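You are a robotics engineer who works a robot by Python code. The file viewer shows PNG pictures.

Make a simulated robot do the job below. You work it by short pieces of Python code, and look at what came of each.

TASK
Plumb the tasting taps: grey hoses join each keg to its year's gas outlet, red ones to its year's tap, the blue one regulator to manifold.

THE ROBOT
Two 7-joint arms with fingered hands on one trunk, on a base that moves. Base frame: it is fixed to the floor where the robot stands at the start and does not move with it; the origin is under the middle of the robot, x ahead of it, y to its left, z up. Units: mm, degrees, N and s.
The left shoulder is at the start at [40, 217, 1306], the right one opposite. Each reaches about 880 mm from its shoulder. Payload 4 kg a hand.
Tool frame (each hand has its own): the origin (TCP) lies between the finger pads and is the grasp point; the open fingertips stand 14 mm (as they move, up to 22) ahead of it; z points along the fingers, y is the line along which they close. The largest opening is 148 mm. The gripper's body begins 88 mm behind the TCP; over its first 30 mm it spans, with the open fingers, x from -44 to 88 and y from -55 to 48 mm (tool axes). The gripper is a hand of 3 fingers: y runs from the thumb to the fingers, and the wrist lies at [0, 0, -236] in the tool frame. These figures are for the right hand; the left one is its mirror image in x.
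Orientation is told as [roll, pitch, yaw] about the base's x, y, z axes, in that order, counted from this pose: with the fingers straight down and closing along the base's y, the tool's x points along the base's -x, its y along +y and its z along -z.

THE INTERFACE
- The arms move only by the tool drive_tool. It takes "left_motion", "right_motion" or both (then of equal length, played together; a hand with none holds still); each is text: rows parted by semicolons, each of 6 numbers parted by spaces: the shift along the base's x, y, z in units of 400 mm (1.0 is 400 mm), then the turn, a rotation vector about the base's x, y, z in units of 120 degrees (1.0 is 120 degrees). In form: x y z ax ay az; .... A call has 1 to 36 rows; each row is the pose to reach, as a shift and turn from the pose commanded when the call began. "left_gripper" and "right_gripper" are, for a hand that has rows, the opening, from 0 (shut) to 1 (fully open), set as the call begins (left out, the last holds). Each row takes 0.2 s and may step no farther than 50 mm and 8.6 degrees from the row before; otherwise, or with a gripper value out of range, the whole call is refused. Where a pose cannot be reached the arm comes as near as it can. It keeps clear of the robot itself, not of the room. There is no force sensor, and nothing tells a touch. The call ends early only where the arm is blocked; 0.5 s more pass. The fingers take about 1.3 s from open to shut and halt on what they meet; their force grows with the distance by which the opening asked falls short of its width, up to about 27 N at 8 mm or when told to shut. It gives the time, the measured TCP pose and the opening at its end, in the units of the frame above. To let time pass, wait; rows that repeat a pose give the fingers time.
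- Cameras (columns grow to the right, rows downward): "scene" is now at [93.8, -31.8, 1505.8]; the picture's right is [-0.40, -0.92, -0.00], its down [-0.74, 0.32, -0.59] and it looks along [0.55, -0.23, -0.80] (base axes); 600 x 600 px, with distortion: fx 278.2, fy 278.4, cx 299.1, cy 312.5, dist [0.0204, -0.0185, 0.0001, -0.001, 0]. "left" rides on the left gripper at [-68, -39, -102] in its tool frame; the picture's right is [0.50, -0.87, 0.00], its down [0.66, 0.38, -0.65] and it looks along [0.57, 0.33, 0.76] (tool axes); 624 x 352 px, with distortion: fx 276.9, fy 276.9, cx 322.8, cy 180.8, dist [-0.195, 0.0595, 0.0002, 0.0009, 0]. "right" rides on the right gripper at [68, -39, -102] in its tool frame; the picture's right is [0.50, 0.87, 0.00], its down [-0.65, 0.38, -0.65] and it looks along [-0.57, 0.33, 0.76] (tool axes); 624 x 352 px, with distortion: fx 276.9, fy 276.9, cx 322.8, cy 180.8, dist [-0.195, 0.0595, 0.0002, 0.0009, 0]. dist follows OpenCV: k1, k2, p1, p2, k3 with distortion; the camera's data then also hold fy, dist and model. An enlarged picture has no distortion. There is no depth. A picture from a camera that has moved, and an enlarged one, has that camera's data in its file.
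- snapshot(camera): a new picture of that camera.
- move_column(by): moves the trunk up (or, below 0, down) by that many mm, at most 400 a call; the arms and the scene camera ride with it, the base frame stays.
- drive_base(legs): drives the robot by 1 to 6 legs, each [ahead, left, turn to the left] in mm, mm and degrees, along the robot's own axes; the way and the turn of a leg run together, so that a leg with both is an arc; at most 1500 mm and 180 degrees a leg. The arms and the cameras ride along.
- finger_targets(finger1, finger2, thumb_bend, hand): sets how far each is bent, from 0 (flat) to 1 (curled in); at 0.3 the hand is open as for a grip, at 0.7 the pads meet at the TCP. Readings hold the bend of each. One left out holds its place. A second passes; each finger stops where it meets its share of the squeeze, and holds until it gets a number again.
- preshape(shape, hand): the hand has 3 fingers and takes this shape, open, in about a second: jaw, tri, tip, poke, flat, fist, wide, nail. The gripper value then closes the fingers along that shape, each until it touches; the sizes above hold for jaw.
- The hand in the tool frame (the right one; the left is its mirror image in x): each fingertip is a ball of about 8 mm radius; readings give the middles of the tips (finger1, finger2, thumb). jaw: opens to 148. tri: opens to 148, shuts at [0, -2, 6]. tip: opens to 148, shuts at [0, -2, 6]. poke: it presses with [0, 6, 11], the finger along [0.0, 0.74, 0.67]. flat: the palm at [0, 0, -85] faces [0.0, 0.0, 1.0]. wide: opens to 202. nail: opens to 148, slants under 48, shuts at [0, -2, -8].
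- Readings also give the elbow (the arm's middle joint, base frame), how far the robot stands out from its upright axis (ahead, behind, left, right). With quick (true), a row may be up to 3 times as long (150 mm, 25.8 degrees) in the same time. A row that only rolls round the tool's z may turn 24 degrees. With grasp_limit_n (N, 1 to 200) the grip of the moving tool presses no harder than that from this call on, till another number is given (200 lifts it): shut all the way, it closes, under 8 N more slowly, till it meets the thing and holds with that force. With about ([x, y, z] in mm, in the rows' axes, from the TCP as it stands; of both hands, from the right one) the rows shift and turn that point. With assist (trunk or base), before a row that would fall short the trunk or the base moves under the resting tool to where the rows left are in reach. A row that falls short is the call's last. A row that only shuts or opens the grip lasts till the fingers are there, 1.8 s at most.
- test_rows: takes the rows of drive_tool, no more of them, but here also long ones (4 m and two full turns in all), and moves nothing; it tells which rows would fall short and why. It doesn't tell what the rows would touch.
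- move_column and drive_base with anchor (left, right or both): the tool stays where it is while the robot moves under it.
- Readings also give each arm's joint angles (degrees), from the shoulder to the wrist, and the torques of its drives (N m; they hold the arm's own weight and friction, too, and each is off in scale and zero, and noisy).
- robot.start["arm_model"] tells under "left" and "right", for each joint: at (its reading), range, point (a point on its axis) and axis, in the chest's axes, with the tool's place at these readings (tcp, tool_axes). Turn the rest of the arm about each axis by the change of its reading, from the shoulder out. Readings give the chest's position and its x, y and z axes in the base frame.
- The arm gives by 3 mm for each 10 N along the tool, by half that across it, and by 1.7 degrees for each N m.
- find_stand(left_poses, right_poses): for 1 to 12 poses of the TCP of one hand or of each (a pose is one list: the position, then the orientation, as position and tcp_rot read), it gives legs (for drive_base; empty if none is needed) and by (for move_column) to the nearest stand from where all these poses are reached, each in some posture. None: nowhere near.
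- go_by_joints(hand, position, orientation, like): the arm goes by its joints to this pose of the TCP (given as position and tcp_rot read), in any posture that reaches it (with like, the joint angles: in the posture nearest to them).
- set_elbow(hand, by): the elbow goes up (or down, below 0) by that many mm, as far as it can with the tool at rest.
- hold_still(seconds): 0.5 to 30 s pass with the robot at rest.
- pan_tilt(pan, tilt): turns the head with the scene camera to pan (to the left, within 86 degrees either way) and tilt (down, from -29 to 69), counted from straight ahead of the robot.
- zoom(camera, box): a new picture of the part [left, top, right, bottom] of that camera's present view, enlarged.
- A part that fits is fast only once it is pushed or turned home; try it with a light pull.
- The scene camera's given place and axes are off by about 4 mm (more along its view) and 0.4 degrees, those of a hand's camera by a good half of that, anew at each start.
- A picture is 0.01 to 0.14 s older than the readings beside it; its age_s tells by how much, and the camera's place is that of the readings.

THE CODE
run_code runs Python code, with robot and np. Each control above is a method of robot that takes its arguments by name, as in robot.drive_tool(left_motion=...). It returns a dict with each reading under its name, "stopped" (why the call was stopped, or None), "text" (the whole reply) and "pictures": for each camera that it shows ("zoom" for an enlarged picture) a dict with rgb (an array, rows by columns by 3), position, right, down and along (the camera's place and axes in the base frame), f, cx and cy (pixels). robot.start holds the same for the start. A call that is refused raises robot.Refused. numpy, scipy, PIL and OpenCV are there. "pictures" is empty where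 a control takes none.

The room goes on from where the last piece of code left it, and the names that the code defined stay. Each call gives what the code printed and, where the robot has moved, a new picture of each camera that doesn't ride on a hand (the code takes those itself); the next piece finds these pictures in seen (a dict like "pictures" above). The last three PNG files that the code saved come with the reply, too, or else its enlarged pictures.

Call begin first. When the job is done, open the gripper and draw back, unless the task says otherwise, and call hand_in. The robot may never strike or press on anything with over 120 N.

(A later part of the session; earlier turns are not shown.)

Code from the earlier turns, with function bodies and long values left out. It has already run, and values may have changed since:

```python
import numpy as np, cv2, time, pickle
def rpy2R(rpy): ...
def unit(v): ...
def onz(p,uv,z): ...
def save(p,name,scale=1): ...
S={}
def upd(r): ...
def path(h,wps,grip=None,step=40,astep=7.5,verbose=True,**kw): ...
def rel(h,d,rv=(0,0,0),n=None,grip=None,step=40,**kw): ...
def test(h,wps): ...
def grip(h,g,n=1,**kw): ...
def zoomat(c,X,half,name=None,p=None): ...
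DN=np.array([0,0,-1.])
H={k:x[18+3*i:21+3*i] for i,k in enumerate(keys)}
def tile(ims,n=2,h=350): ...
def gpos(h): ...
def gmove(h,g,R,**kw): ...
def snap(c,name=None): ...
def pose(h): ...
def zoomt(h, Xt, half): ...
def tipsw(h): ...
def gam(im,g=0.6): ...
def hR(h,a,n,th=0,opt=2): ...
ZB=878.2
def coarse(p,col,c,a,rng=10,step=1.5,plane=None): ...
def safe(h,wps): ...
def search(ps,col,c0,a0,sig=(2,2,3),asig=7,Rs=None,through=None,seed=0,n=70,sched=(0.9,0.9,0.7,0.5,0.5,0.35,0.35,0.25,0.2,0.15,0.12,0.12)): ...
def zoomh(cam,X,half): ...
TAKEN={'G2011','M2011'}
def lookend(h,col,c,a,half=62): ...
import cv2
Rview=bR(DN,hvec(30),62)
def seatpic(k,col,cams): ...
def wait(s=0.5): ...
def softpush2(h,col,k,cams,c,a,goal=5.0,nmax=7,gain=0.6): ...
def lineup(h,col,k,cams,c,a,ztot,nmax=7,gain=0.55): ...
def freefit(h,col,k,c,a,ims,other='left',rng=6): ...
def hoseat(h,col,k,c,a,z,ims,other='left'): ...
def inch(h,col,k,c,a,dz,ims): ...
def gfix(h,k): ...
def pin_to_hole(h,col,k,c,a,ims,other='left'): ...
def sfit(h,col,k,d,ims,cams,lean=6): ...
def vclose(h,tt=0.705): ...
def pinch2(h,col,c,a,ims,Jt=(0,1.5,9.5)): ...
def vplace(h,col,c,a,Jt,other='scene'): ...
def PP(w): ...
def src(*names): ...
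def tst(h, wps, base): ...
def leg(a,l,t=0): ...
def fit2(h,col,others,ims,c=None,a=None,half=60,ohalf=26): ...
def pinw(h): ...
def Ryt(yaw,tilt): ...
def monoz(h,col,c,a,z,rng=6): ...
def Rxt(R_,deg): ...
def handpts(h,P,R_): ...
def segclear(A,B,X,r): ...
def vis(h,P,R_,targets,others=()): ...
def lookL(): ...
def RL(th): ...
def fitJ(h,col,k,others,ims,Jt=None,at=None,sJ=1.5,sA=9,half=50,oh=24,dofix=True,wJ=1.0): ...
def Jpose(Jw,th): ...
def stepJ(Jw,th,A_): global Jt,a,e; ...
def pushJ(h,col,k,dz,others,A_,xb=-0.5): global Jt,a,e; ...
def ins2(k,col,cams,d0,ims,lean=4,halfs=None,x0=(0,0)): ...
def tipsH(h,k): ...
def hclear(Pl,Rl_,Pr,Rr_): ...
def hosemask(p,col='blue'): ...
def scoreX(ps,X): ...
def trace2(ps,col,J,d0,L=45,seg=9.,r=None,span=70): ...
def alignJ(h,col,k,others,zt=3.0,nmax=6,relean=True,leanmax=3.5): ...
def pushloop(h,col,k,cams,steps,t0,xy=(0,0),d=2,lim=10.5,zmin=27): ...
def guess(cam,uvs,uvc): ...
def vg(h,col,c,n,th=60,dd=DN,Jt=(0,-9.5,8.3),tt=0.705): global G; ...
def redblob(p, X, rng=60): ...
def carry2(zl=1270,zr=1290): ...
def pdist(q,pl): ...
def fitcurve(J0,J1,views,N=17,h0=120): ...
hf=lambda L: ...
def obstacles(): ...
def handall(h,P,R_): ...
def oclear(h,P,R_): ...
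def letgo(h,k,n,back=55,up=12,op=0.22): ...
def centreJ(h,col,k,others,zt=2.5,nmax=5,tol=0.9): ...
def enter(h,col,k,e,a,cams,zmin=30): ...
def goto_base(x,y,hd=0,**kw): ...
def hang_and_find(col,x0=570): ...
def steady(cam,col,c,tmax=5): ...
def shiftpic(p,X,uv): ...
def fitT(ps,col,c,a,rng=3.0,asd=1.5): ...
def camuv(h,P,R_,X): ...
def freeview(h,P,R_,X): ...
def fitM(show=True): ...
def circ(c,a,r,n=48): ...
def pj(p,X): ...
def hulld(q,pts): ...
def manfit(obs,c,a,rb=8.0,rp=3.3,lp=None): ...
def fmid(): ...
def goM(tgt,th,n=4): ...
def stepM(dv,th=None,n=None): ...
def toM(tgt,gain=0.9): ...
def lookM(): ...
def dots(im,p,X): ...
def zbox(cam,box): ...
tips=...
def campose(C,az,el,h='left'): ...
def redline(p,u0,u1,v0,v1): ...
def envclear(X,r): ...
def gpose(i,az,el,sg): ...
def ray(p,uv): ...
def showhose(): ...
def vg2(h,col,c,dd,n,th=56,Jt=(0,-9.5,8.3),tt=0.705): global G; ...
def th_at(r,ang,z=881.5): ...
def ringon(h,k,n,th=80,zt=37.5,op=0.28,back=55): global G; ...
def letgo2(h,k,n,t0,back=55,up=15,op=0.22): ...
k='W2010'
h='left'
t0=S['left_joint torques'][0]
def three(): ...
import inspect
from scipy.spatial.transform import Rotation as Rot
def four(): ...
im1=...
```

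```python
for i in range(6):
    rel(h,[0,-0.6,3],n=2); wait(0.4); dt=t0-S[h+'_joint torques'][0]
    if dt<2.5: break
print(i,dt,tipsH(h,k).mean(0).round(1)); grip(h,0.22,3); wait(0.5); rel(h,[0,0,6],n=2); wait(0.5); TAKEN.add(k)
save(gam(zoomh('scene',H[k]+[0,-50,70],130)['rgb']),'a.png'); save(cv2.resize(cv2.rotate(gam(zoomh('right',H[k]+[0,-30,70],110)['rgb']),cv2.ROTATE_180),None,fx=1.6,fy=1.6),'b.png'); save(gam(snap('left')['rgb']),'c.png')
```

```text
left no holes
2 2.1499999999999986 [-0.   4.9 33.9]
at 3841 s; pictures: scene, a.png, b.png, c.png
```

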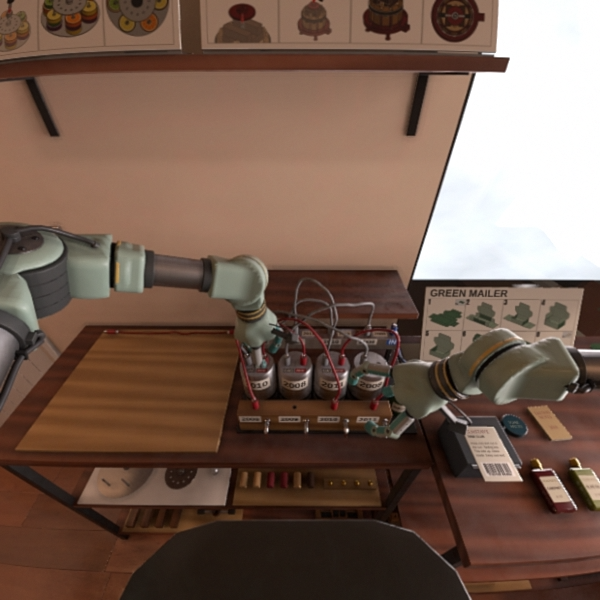

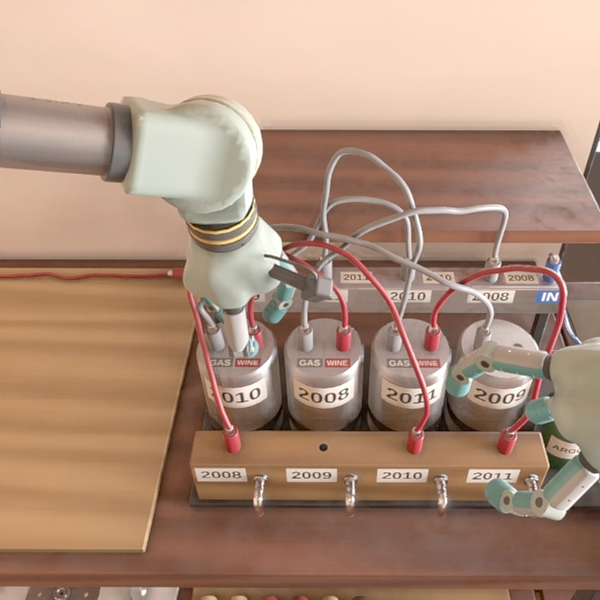

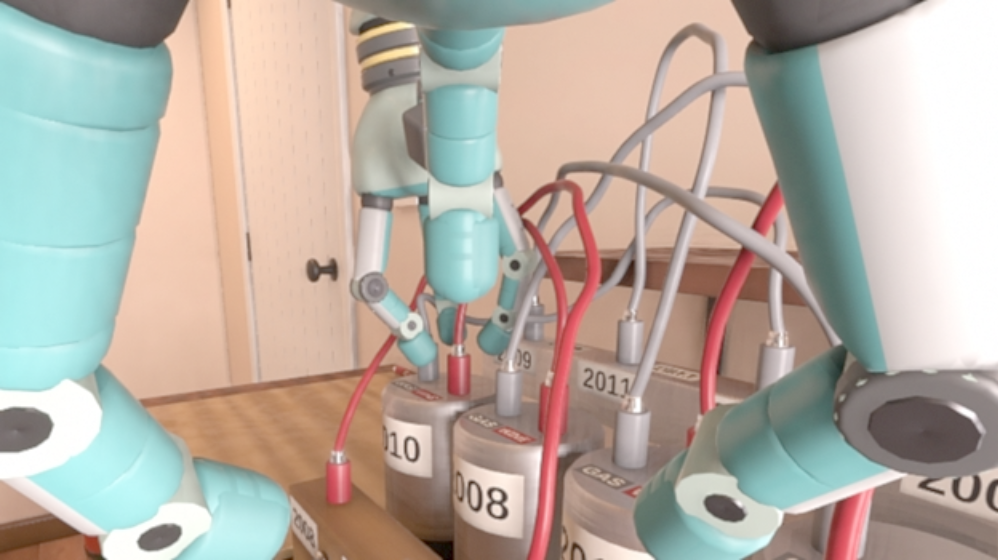

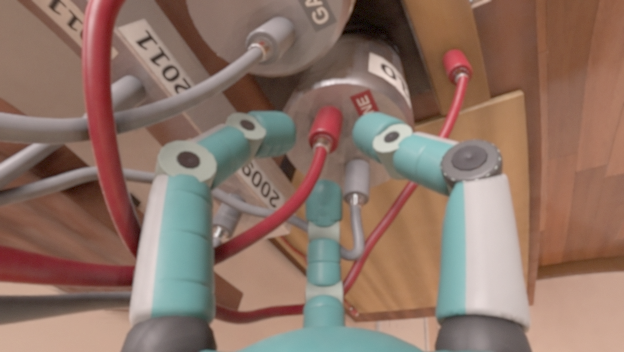

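```python
rel('left',[-45,-3,22],n=6); wait(0.5)
i1=gam(zoomh('scene',H[k]+[0,-50,70],130)['rgb']); j1=gam(snap('left')['rgb'])
save(i1,'a.png'); save(j1,'b.png'); save(cv2.resize(cv2.rotate(gam(zoomh('right',H[k]+[-30,-30,70],110)['rgb']),cv2.ROTATE_180),None,fx=1.6,fy=1.6),'c.png')
```

```text
at 3843 s; pictures: scene, a.png, b.png, c.png
```

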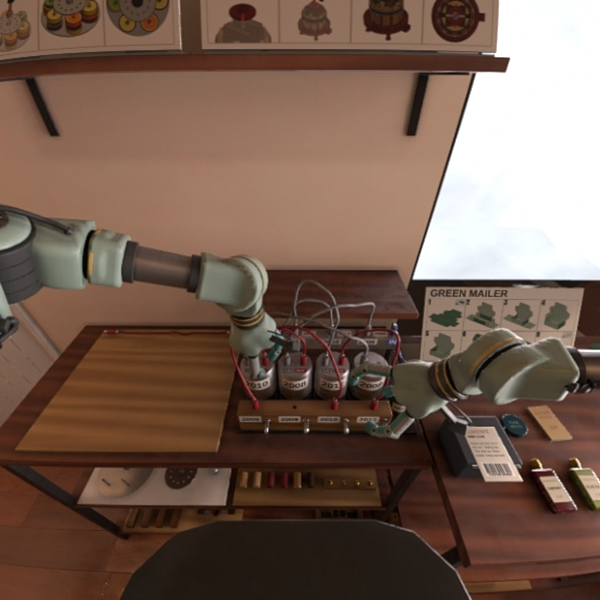

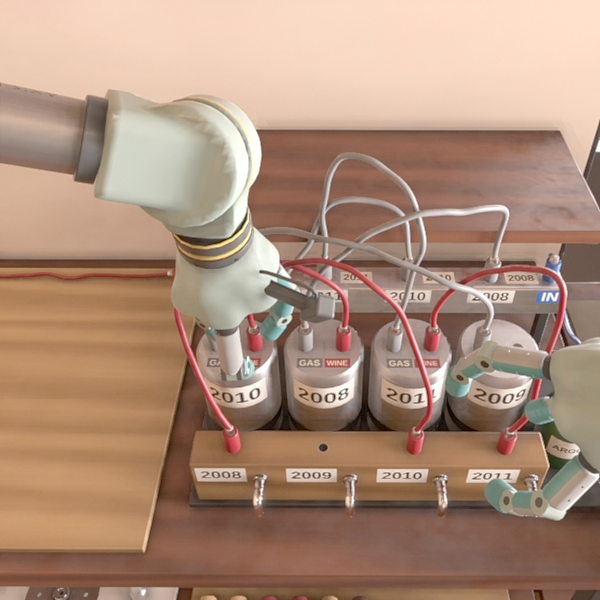

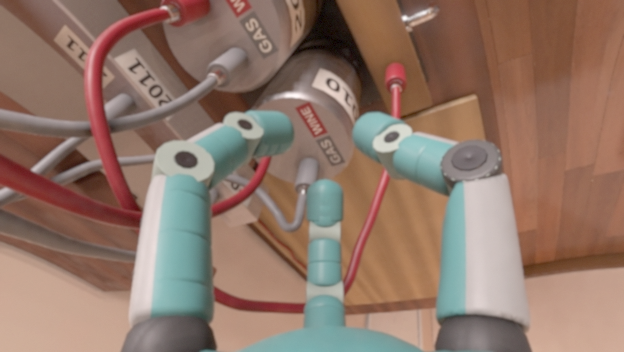

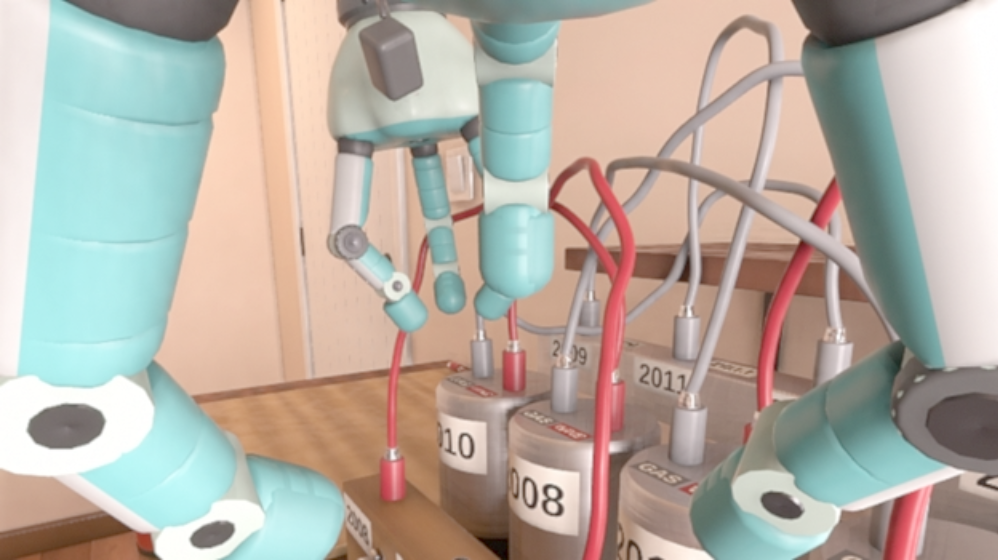

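```python
rel('left',[-25,-15,45],n=7); wait(0.3); j0=gam(snap('left')['rgb']); rel('left',[-25,0,55],n=7); wait(0.5)
i1=gam(zoomh('scene',H[k]+[0,-50,70],130)['rgb']); j1=gam(snap('left')['rgb'])
save(i1,'a.png'); save(tile([j0,j1]),'b.png'); save(cv2.resize(cv2.rotate(gam(zoomh('right',H[k]+[-30,-30,70],110)['rgb']),cv2.ROTATE_180),None,fx=1.6,fy=1.6),'c.png')
```

```text
at 3848 s; pictures: scene, a.png, b.png, c.png
```

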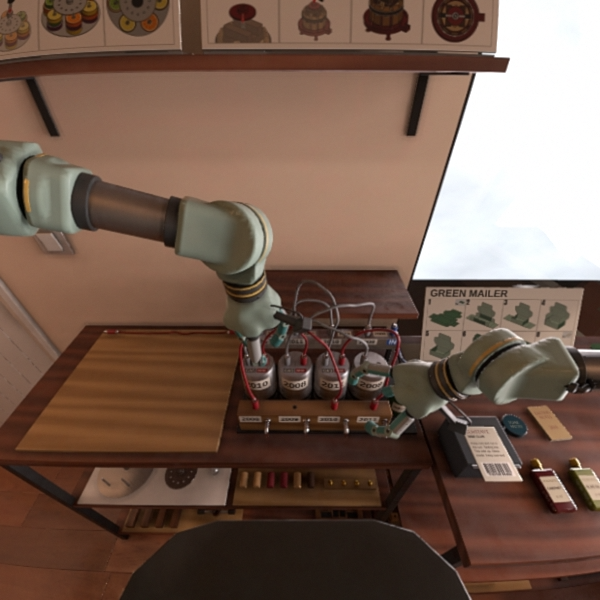

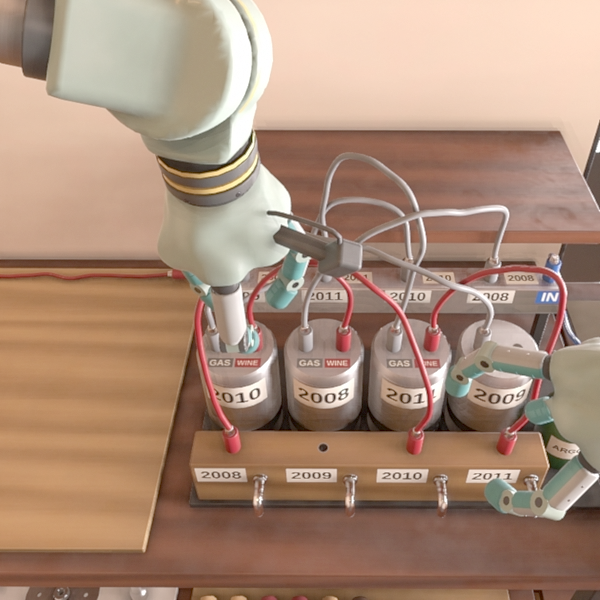

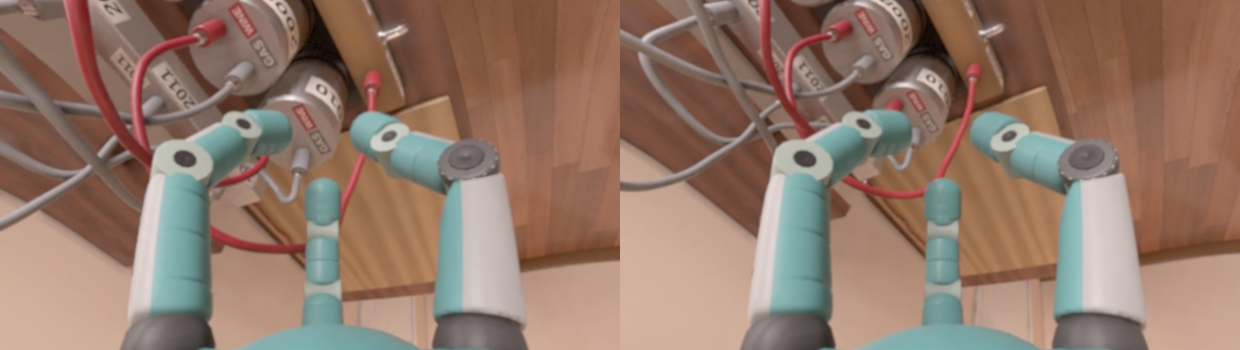

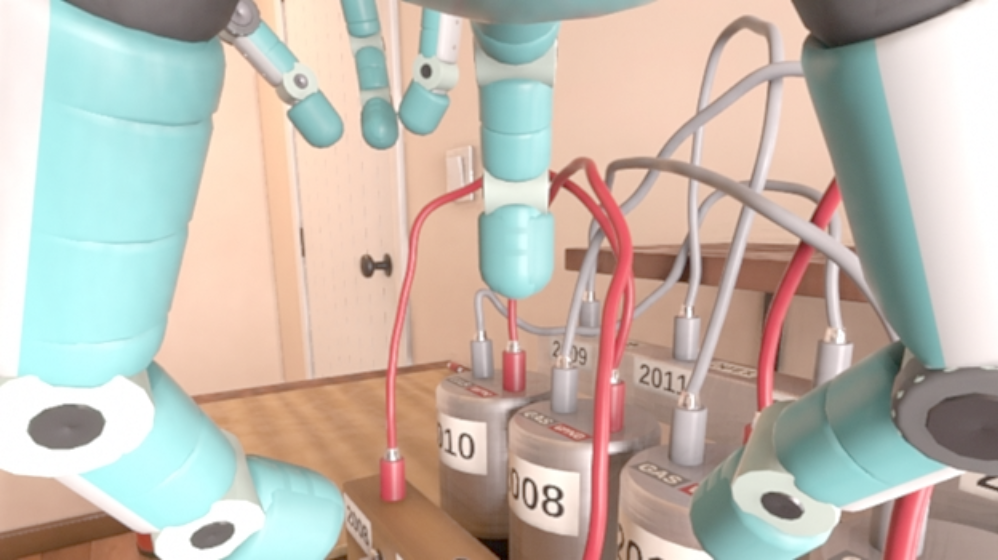

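```python
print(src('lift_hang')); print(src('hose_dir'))
rel('right',[-15,-15,110],n=8); rel('left',[-30,40,40],n=5)
bx,by,bh=S['robot x, y, heading']
tr=(np.array([bx+400,by-246,1210.]),Rview); tl=(np.array([bx+420,by+214,1210.]),rpy2R([0,0,-90]))
safe('right',[tr]); safe('left',[tl]); path('right',[tr],grip=0.4,step=25); path('left',[tl],grip=0.4,step=25)
save(gam(zoomh('scene',H['W2008']+[0,-40,50],130)['rgb']),'a.png')
goto_base(-10,-90,0)
Z=zoomat('scene',[790,-100,878],180); save(gam(Z['rgb']),'b.png')
```

```text
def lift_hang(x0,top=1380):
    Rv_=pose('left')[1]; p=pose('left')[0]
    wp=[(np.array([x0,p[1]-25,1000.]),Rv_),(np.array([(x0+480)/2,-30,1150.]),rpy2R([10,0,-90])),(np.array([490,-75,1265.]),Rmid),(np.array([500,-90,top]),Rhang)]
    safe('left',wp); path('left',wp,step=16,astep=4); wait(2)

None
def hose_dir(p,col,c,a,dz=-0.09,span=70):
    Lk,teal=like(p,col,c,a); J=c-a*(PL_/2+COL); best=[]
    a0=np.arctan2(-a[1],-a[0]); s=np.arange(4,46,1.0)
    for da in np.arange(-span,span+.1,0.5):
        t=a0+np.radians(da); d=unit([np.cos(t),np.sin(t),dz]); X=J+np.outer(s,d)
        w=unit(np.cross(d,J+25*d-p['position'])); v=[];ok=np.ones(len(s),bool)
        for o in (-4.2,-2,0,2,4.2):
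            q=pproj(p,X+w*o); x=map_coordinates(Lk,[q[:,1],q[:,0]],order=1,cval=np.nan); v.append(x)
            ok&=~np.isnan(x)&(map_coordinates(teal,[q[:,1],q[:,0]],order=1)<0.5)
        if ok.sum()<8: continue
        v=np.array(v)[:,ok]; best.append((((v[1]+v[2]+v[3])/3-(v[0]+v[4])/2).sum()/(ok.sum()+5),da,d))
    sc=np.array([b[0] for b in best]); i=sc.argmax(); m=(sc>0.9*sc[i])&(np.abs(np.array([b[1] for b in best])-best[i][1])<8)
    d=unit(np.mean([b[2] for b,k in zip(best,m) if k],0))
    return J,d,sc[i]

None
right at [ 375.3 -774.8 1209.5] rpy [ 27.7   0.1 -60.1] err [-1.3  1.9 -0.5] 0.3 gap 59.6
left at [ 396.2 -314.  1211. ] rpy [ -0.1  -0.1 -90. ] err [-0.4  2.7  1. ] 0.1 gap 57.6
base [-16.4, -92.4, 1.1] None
at 3860 s; pictures: scene, a.png, b.png
```

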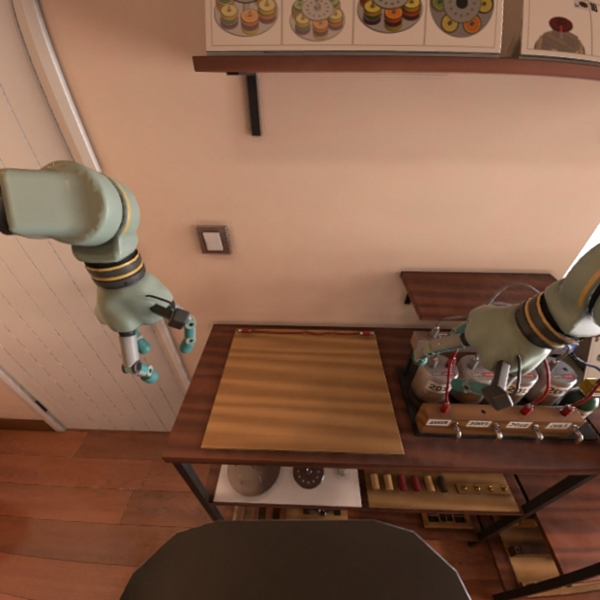

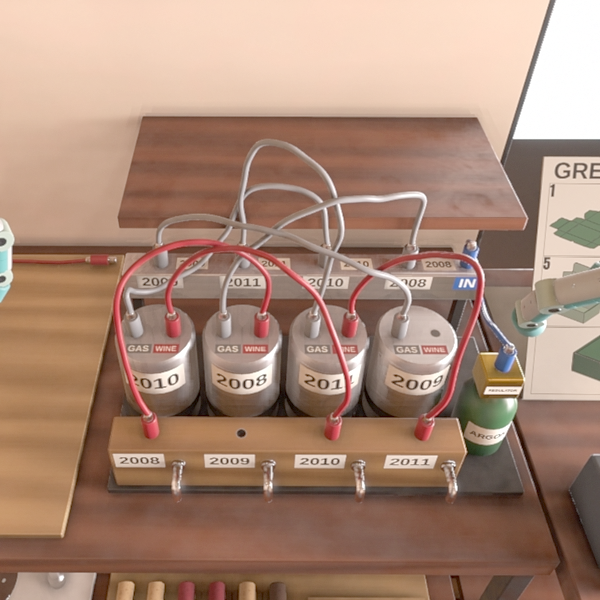

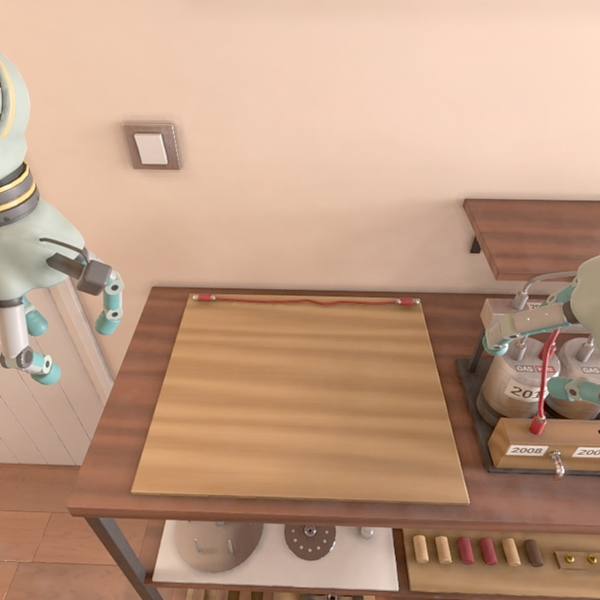

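```python
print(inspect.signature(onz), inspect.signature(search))
for nm,uv,z in (('lplug',(205,298),ZB),('rplug',(406,302),ZB),('boardTL',(190,294),870),('boardTR',(419,298),870),('tableTL',(153,288),860),('tableT',(400,292),860)):
    print(nm,onz(Z,uv,z))
Z2=zoomat('scene',[794,60,878],45); save(gam(Z2['rgb']),'a.png')
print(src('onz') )
```

```text
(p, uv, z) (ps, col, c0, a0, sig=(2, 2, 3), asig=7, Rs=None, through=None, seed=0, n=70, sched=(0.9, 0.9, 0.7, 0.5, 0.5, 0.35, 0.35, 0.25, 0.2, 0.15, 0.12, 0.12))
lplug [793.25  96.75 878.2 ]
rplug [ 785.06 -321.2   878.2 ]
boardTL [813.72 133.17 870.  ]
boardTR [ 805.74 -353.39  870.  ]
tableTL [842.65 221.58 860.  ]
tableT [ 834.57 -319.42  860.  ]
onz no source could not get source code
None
at 3860 s; pictures: a.png
```

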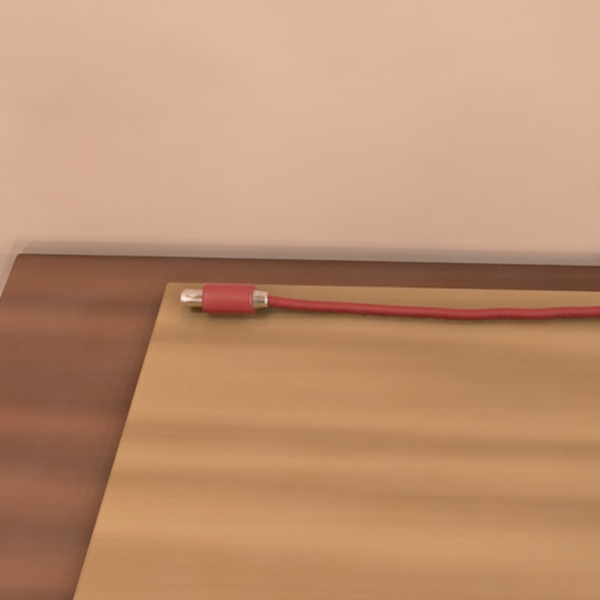

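```python
goto_base(28,-70,-32)
upd(robot.pan_tilt(pan=30,tilt=40))
Z2=zoomat('scene',[794,80,878],40)
c=np.array([793,97,ZB]); c=coarse(Z2,'red',c,np.array([0,1.,0]),25,2.0) if False else c
save(gam(Z2['rgb']),'a.png')
G=np.array([0,-4.5,6.])
def tiltR(d,deg):
    R_=hR('left',-unit(d*[1,1,0]),DN,opt=2); ax=unit(np.cross(DN,R_[:,1]))   # swing fingers toward tool +y (wall side)
    return Rot.from_rotvec(ax*np.radians(deg)).as_matrix()@R_
Rt=tiltR(np.array([0,-1.,0]),10); print(Rt)
g=np.array([793,63,877.]); print(test('left',[(g+[-40,0,150]-Rt@G,Rt),(g+[0,0,42]-Rt@G,Rt),(g-Rt@G,Rt)]))
```

```text
base [27.6, -86.4, -32.1] None
[[ 0.    0.98  0.17]
 [ 1.    0.    0.  ]
 [ 0.    0.17 -0.98]]
every row is in reach
left fingertips at the last pose, as now bent (base frame): [[815.0, 32.0, 882.0], [815.0, 96.0, 881.0], [760.0, 64.0, 872.0]]
at 3864 s; pictures: scene, a.png
```

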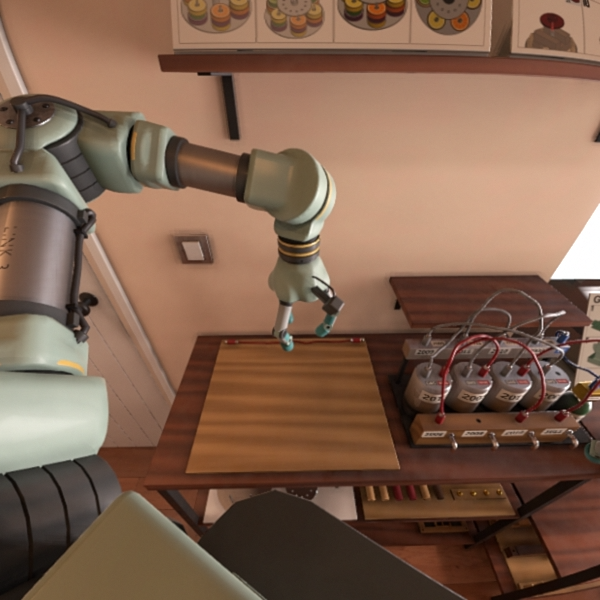

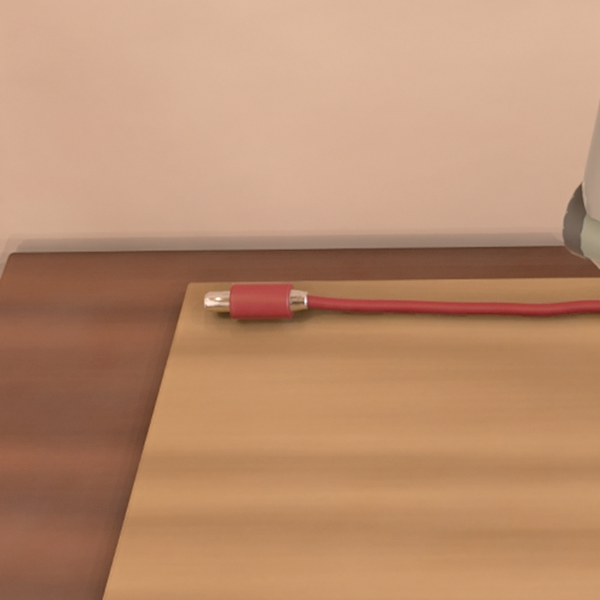

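```python
c=onz(Z2,(260,301),ZB); a=np.array([0.03,1,0]); c,a,sc=search([Z2],'red',c,unit(a),sig=(2,2,0.4),asig=4); print(c,a,sc)
G=np.array([0,-4.5,6.]); Rt=tiltR(-a,7); Pp=c-a*38
wp=[(np.array([620,0,1100.]),Rt),(Pp+[-50,0,130],Rt),(Pp+[-12,0,42]-Rt@G,Rt)]; safe('left',wp); path('left',wp,grip=0.36,step=25); wait(1)
c,a,J,d,im=lookend('left','red',c,a)
save(im,'a.png'); save(gam(zoomat('scene',[794,60,1000],110)['rgb']),'b.png'); save(gam(snap('left')['rgb']),'c.png')
```

```text
[794.84  97.46 878.22] [-0.01  1.    0.04] [55.5]
left at [785.7  60.8 926. ] rpy [  6.9  -0.1 -89.8] err [-1.09  1.29  0.92] 0.2 gap 53.4
plug [794.34  96.23 878.13] [0.03 1.   0.02] 59.5 J [793.8   75.54 877.62] d [-0.03 -1.   -0.09] score 0.88
at 3870 s; pictures: scene, a.png, b.png, c.png
```

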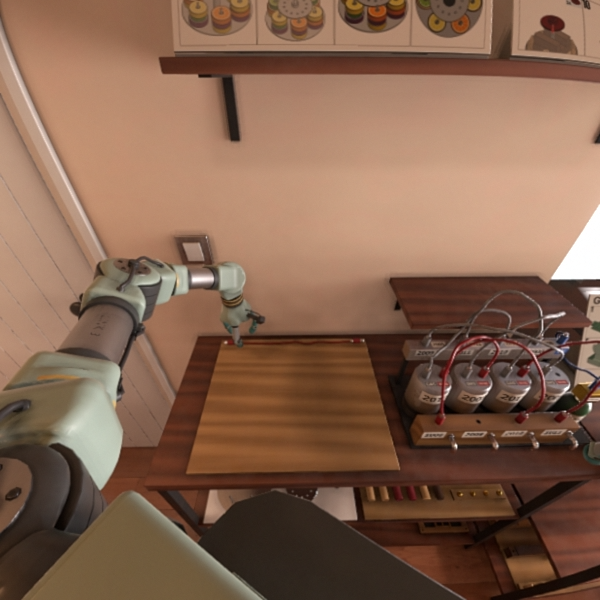

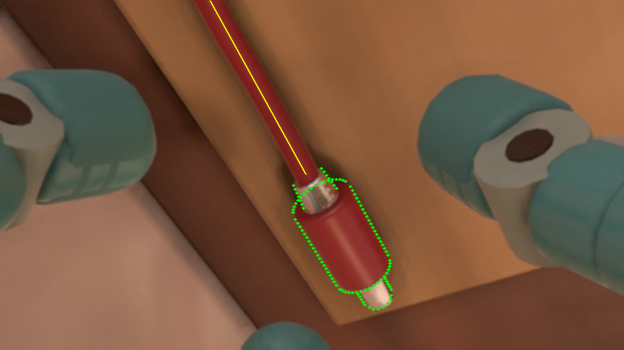

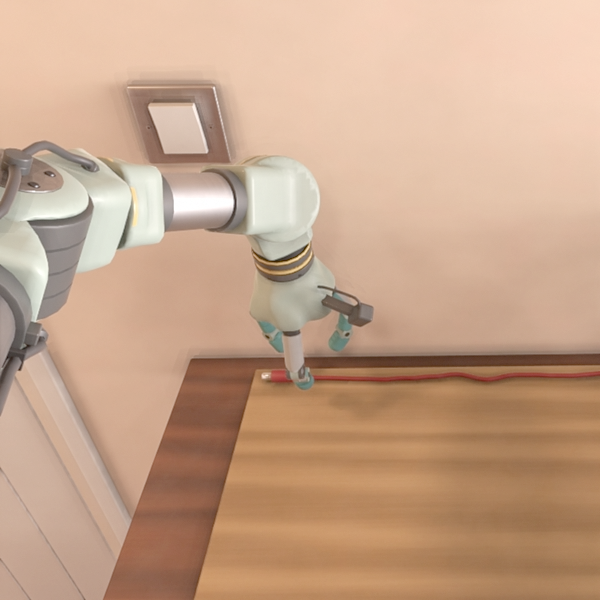

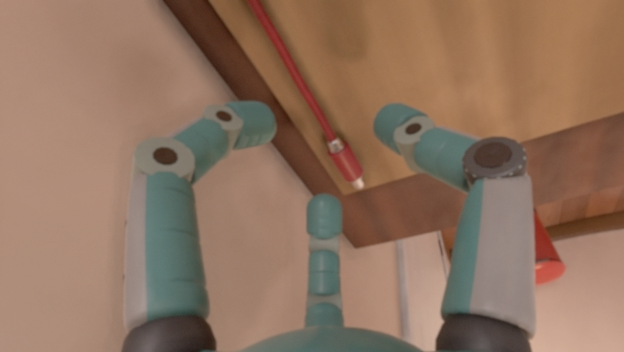

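```python
h='left'; G=np.array([0,-4.5,6.]); Rt=tiltR(d,4.5); g=J+13*d; g[2]=878.0
gmove(h,g+[0,0,14],Rt,step=10,grip=0.15,verbose=False); wait(); V=zoomt(h,G,70); e=gpos(h)-g; print(e)
rel(h,[-e[0]*0.6,-e[1]*0.6,-e[2]-1],n=4); wait(); V=zoomt(h,G,70); e=gpos(h)-g; print(e,tipsw(h)[:,2])
if e[2]>0.8:
    rel(h,[0,0,-e[2]],n=1); wait(); V=zoomt(h,G,70); print(gpos(h)-g,tipsw(h)[:,2])
print(tipsw(h).round(1), S['left_joint torques'])
save(gam(V['rgb']),'a.png'); save(gam(zoomat('scene',g,30)['rgb']),'b.png')
```

```text
[ 0.47  0.06 13.32]
[1.06 0.62 0.6 ] [879.8  880.   877.57]
[[807.1  46.7 879.8]
 [808.4  79.  880. ]
 [779.9  63.3 877.6]] [14.89, 3.25, 3.73, 0.3, 0.18, 0.57, 0.25]
at 3874 s; pictures: scene, a.png, b.png
```

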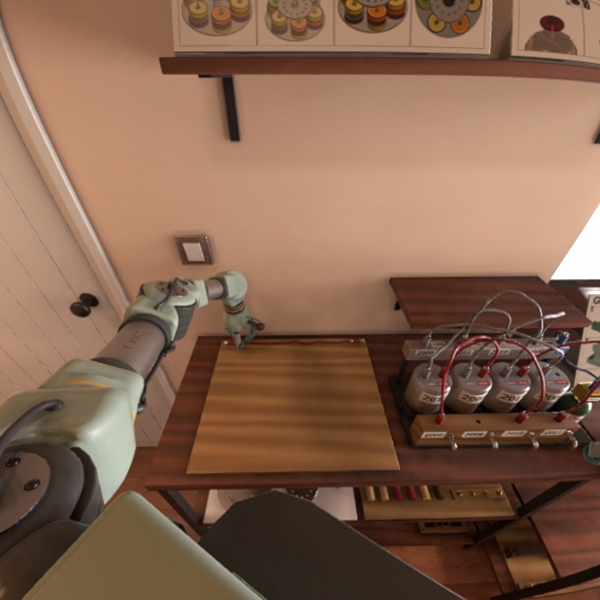

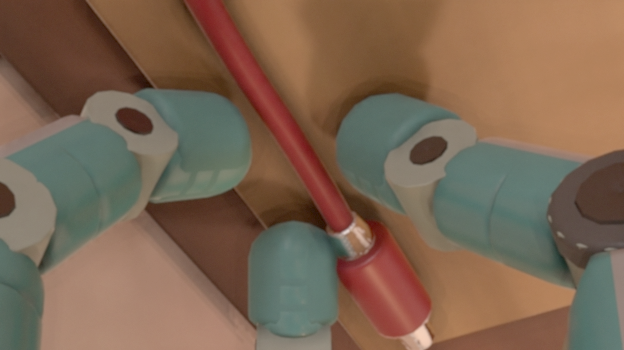

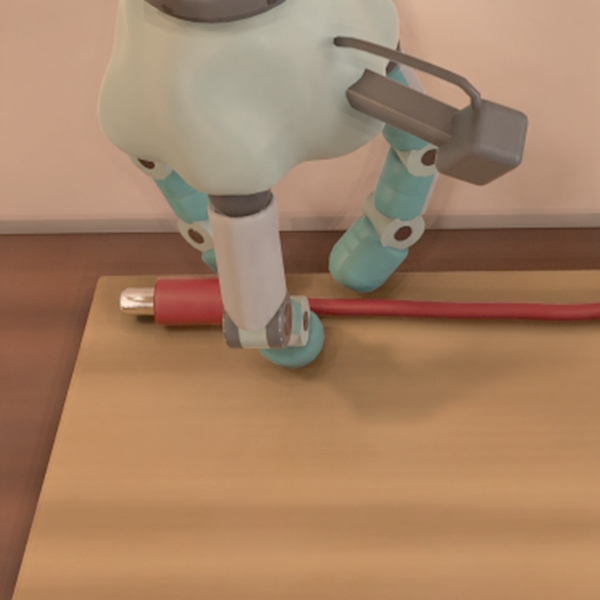

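```python
rel(h,[0,0,-0.8],n=1); wait(0.5)
grip(h,0,3); wait(0.5); print(tips(h).ravel(),S[h+'_finger_gap'])
rel(h,[-3,0,12],n=4); rel(h,[-25,-6,25],n=4); wait(); V=zoomt(h,G,80); print(tips(h).ravel(),S[h+'_finger_gap'])
save(gam(V['rgb']),'a.png'); save(gam(zoomat('scene',gpos(h),45)['rgb']),'b.png')
```

```text
[-4.2  3.6  6.   3.6  3.3  4.9  0.2 -8.4  7.6] 0.0
[-4.3  3.3  5.5  3.6  3.3  4.9  0.7 -8.   6.2] 0.0
at 3882 s; pictures: scene, a.png, b.png
```

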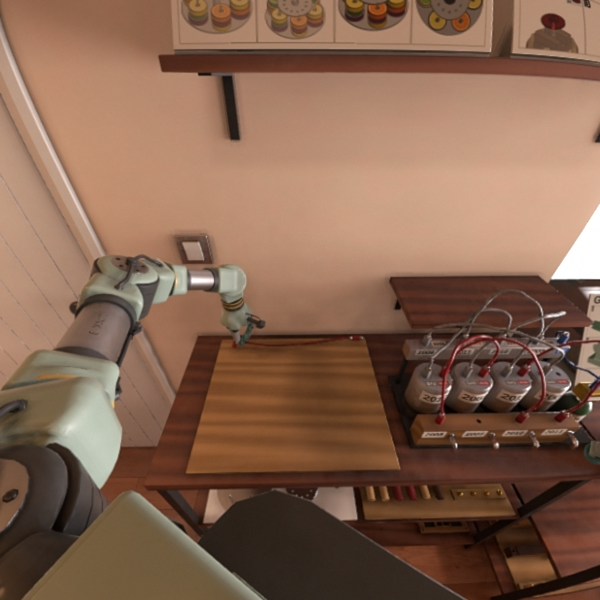

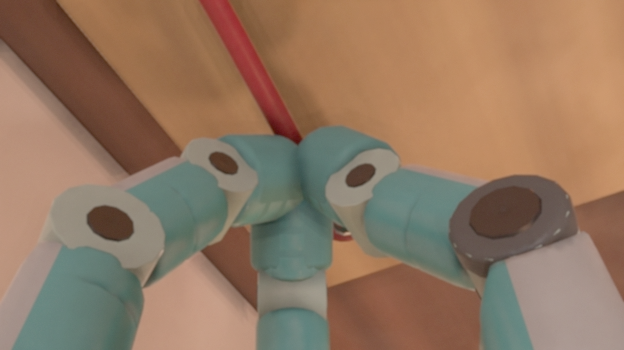

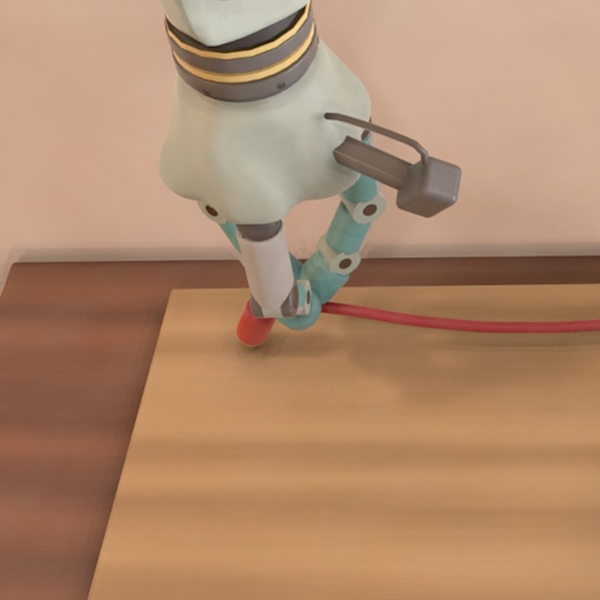

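```python
rel(h,[-20,-2,-8],n=3)
p=gpos(h); print(p)
Rt2=tiltR(unit(np.array([0.2,-1,0])),0)
gmove(h,np.array([590,55,903.]),Rt2,step=12,verbose=False); wait(0.5); print(tips(h).ravel())
i0=gam(zoomat('scene',gpos(h),45)['rgb'])
rel(h,[-2,6,-10],n=3); rel(h,[0,6,-10],n=3); wait(0.4); print(tipsw(h).round(1))
save(np.hstack([i0,gam(zoomat('scene',gpos(h),45)['rgb'])]),'b.png')
```

```text
[743.51  54.42 905.25]
[-4.3  3.3  5.5  4.5  4.   4.7  0.7 -8.   6.2]
[[597.9  66.7 885.7]
 [597.6  74.9 884.2]
 [585.4  68.5 882.7]]
at 3891 s; pictures: scene, b.png
```

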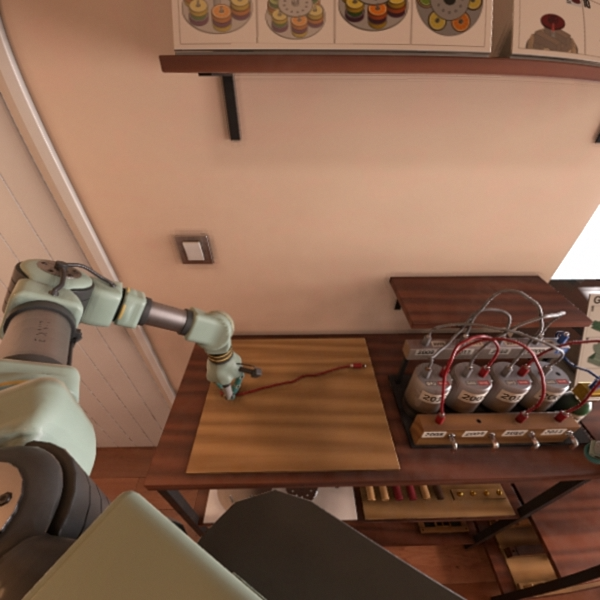

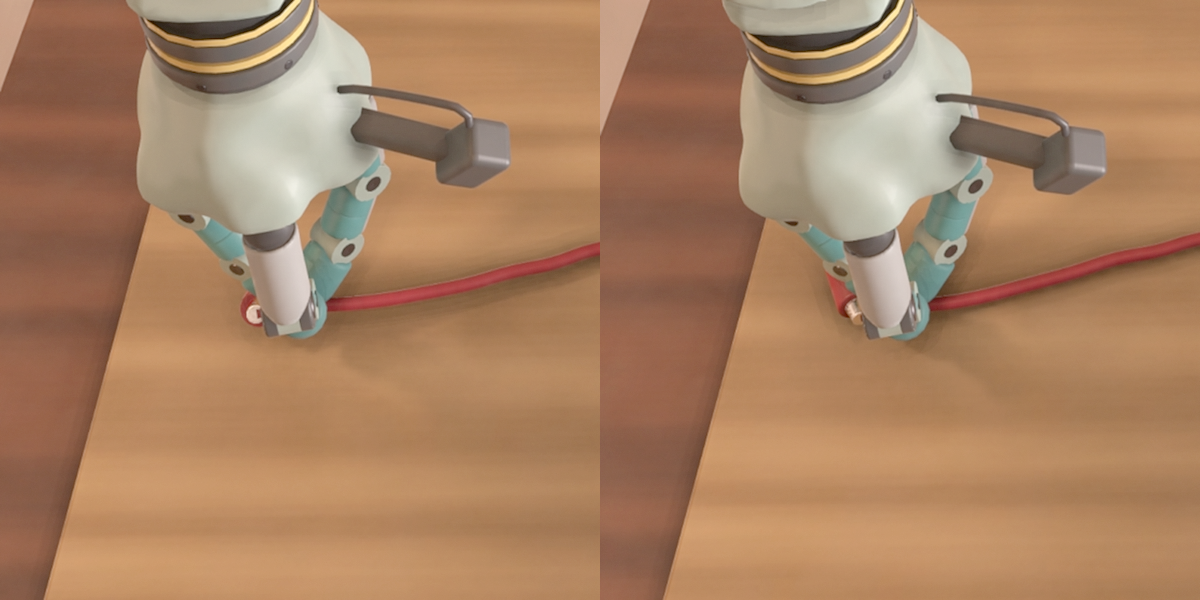

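```python
rel(h,[12,-30,1],n=5); rel(h,[10,-28,-2],n=5); wait(0.4); i0=gam(zoomat('scene',gpos(h),45)['rgb'])
rel(h,[0,0,-2],n=1); grip(h,0.25,3); wait(0.5); rel(h,[0,0,45],n=5); wait(0.5)
save(np.hstack([i0,gam(zoomat('scene',gpos(h)-[0,0,45],70)['rgb'])]),'b.png'); save(gam(snap('left')['rgb']),'a.png')
```

```text
at 3899 s; pictures: scene, b.png, a.png
```

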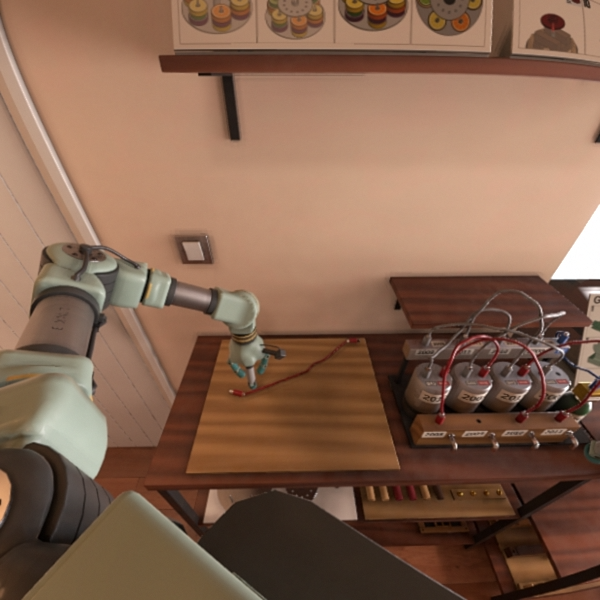

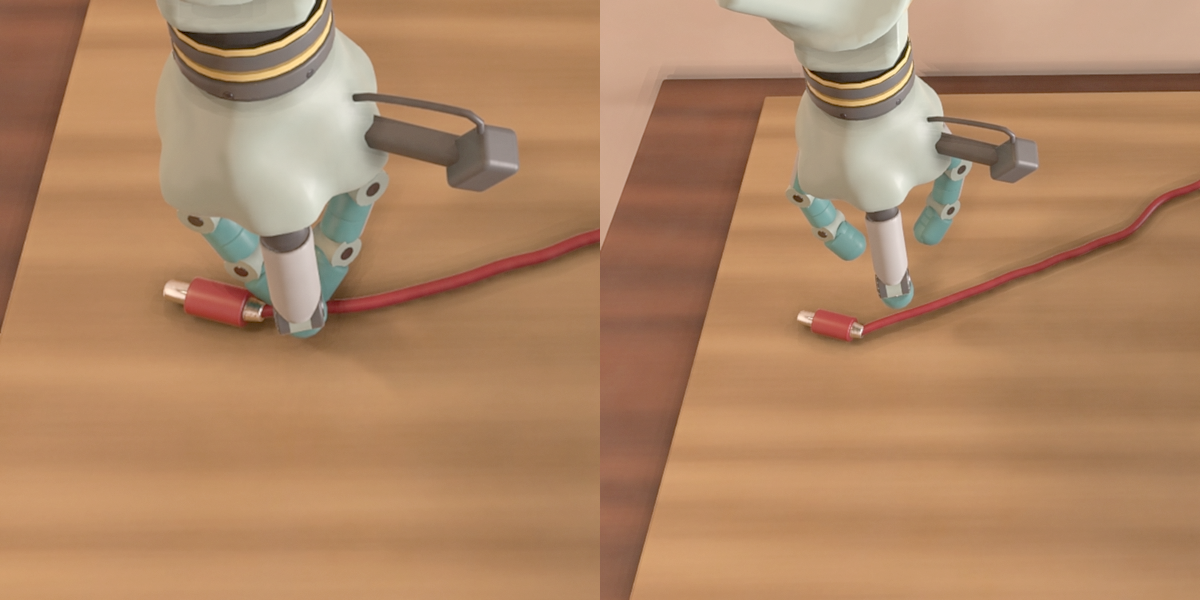

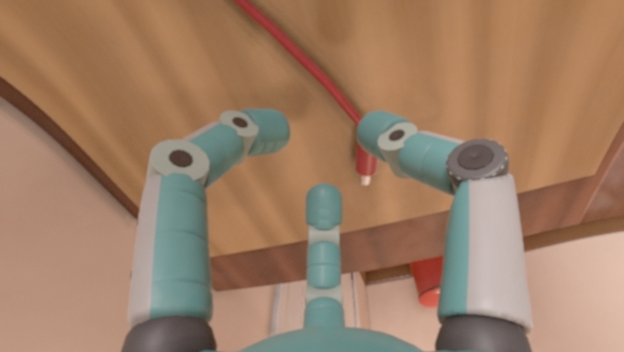

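```python
rel(h,[-110,-60,190],n=10)
print(pose('left')[0],pose('right')[0])
goto_base(12,-90,0); upd(robot.pan_tilt(pan=0,tilt=40))
Z2=zoomat('scene',[600,30,878],45); save(gam(Z2['rgb']),'a.png'); print(pose('left')[0],pose('right')[0])
```

```text
[ 506.  -52. 1121.] [ 245.6 -499.9 1208.7]
base [16.0, -94.9, 1.1] None
[ 396.6  193.3 1122.2] [ 420.7 -324.8 1208.1]
at 3905 s; pictures: scene, a.png
```

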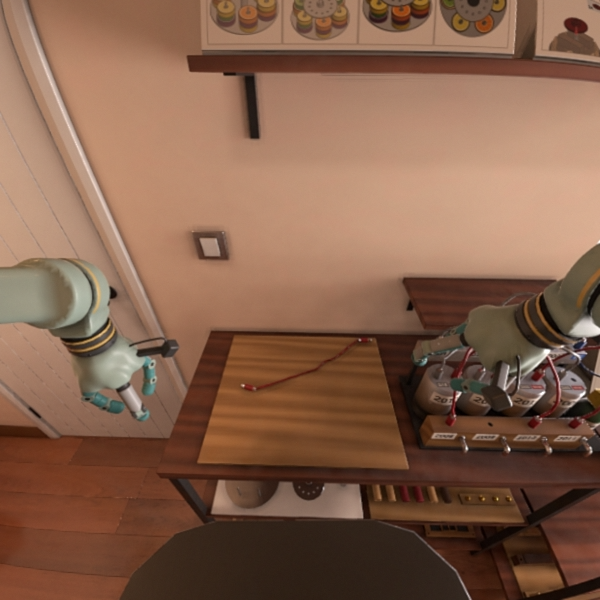

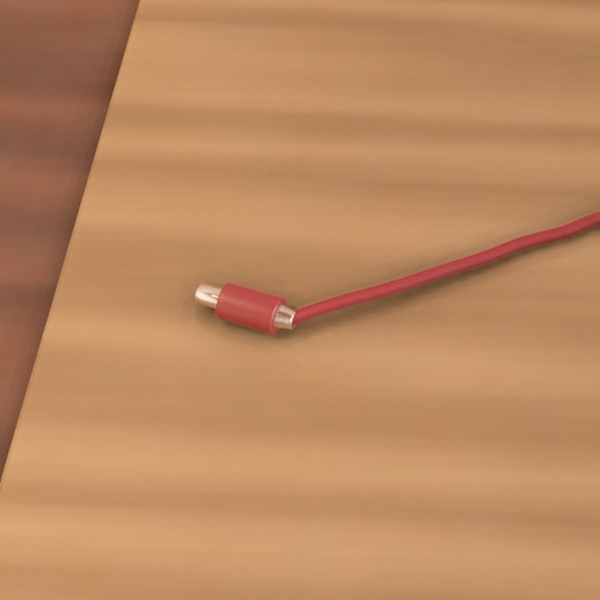

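```python
c=onz(Z2,(248,308),ZB); a=unit(onz(Z2,(200,294),ZB)-onz(Z2,(294,319),ZB)); c,a,sc=search([Z2],'red',c,a,sig=(2,2,0.4),asig=4); print(c,a,sc)
a=unit(a*[1,1,0]); G=np.array([0,-4.5,6.]); Rp=hR(h,a,DN,opt=2)
wp=[(c+[-60,0,170],Rp),(c-a*25+[0,0,48]-Rp@G,Rp)]; safe(h,wp); path(h,wp,grip=0.42,step=25); wait(1)
c,a,J,d,im=lookend('left','red',c,a); save(im,'a.png')
```

```text
[596.29  50.84 878.21] [0.3  0.95 0.03] [55.8]
left at [593.8  26.2 932.4] rpy [   0.1    0.1 -107.6] err [0.77 0.55 0.19] 0.1 gap 61.8
plug [595.41  50.43 878.12] [0.29 0.95 0.07] 55.3 J [589.35  30.7  876.58] d [ 0.47 -0.88 -0.09] score 0.61
at 3910 s; pictures: scene, a.png
```

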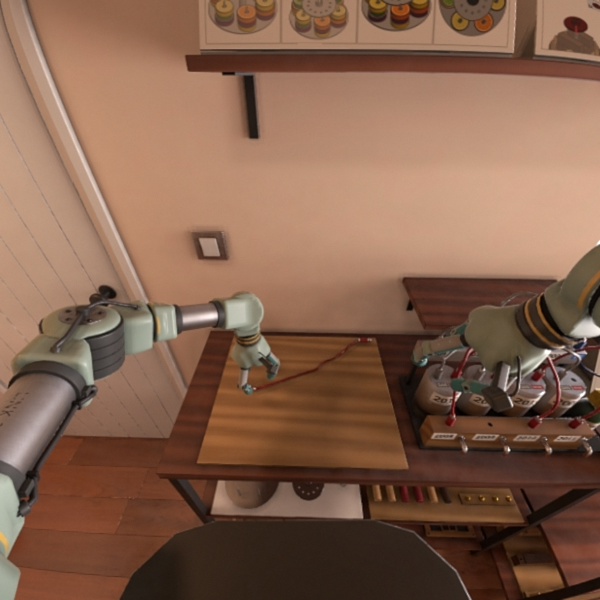

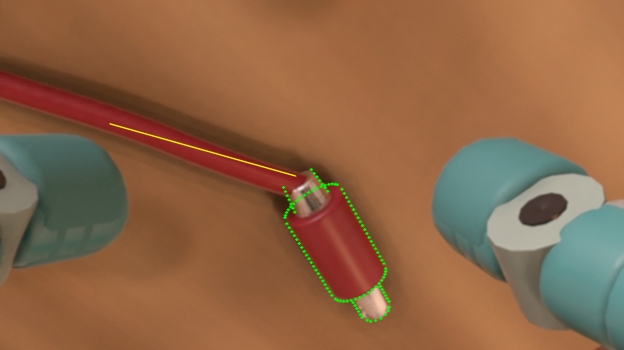

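```python
a=unit(a*[1,1,0]); G=np.array([0,-6.5,6.]); Rp=hR(h,a,DN,opt=2); g=c+a*1.0; g[2]=880
gmove(h,g+[0,0,18],Rp,step=10,grip=0.28,verbose=False); wait(); V=zoomt(h,G,70); e=gpos(h)-g; print(e)
rel(h,[-e[0]*0.6,-e[1]*0.6,-e[2]],n=4); wait(); i0=gam(zoomt(h,G,70)['rgb']); print(gpos(h)-g)
grip(h,0.13,3); wait(0.5); print(tips(h).ravel()); i1=gam(zoomt(h,G,70)['rgb'])
P,R_=pose(h); Jw=np.array([J[0],J[1],P[2]]); wp=[]
for an in (15,30,45):
    Q=Rot.from_rotvec([0,0,np.radians(an)]).as_matrix(); wp.append((Jw+Q@(P-Jw)+[0,0,0.5],Q@R_))
safe(h,wp); path(h,wp,step=6,astep=4,verbose=False); wait(0.5); i2=gam(zoomt(h,G,70)['rgb'])
grip(h,0.3,3); wait(0.5); rel(h,[0,0,40],n=5); wait(0.5); i3=gam(zoomt(h,G+[0,0,40],70)['rgb'])
save(tile([i0,i1,i2,i3]),'a.png')
```

```text
[ 1.53 -1.82 16.1 ]
[-0.27 -0.33  0.99]
[-14.6   7.4   4.2  13.3   8.3   5.3   0.2 -15.1   4.7]
at 3924 s; pictures: scene, a.png
```

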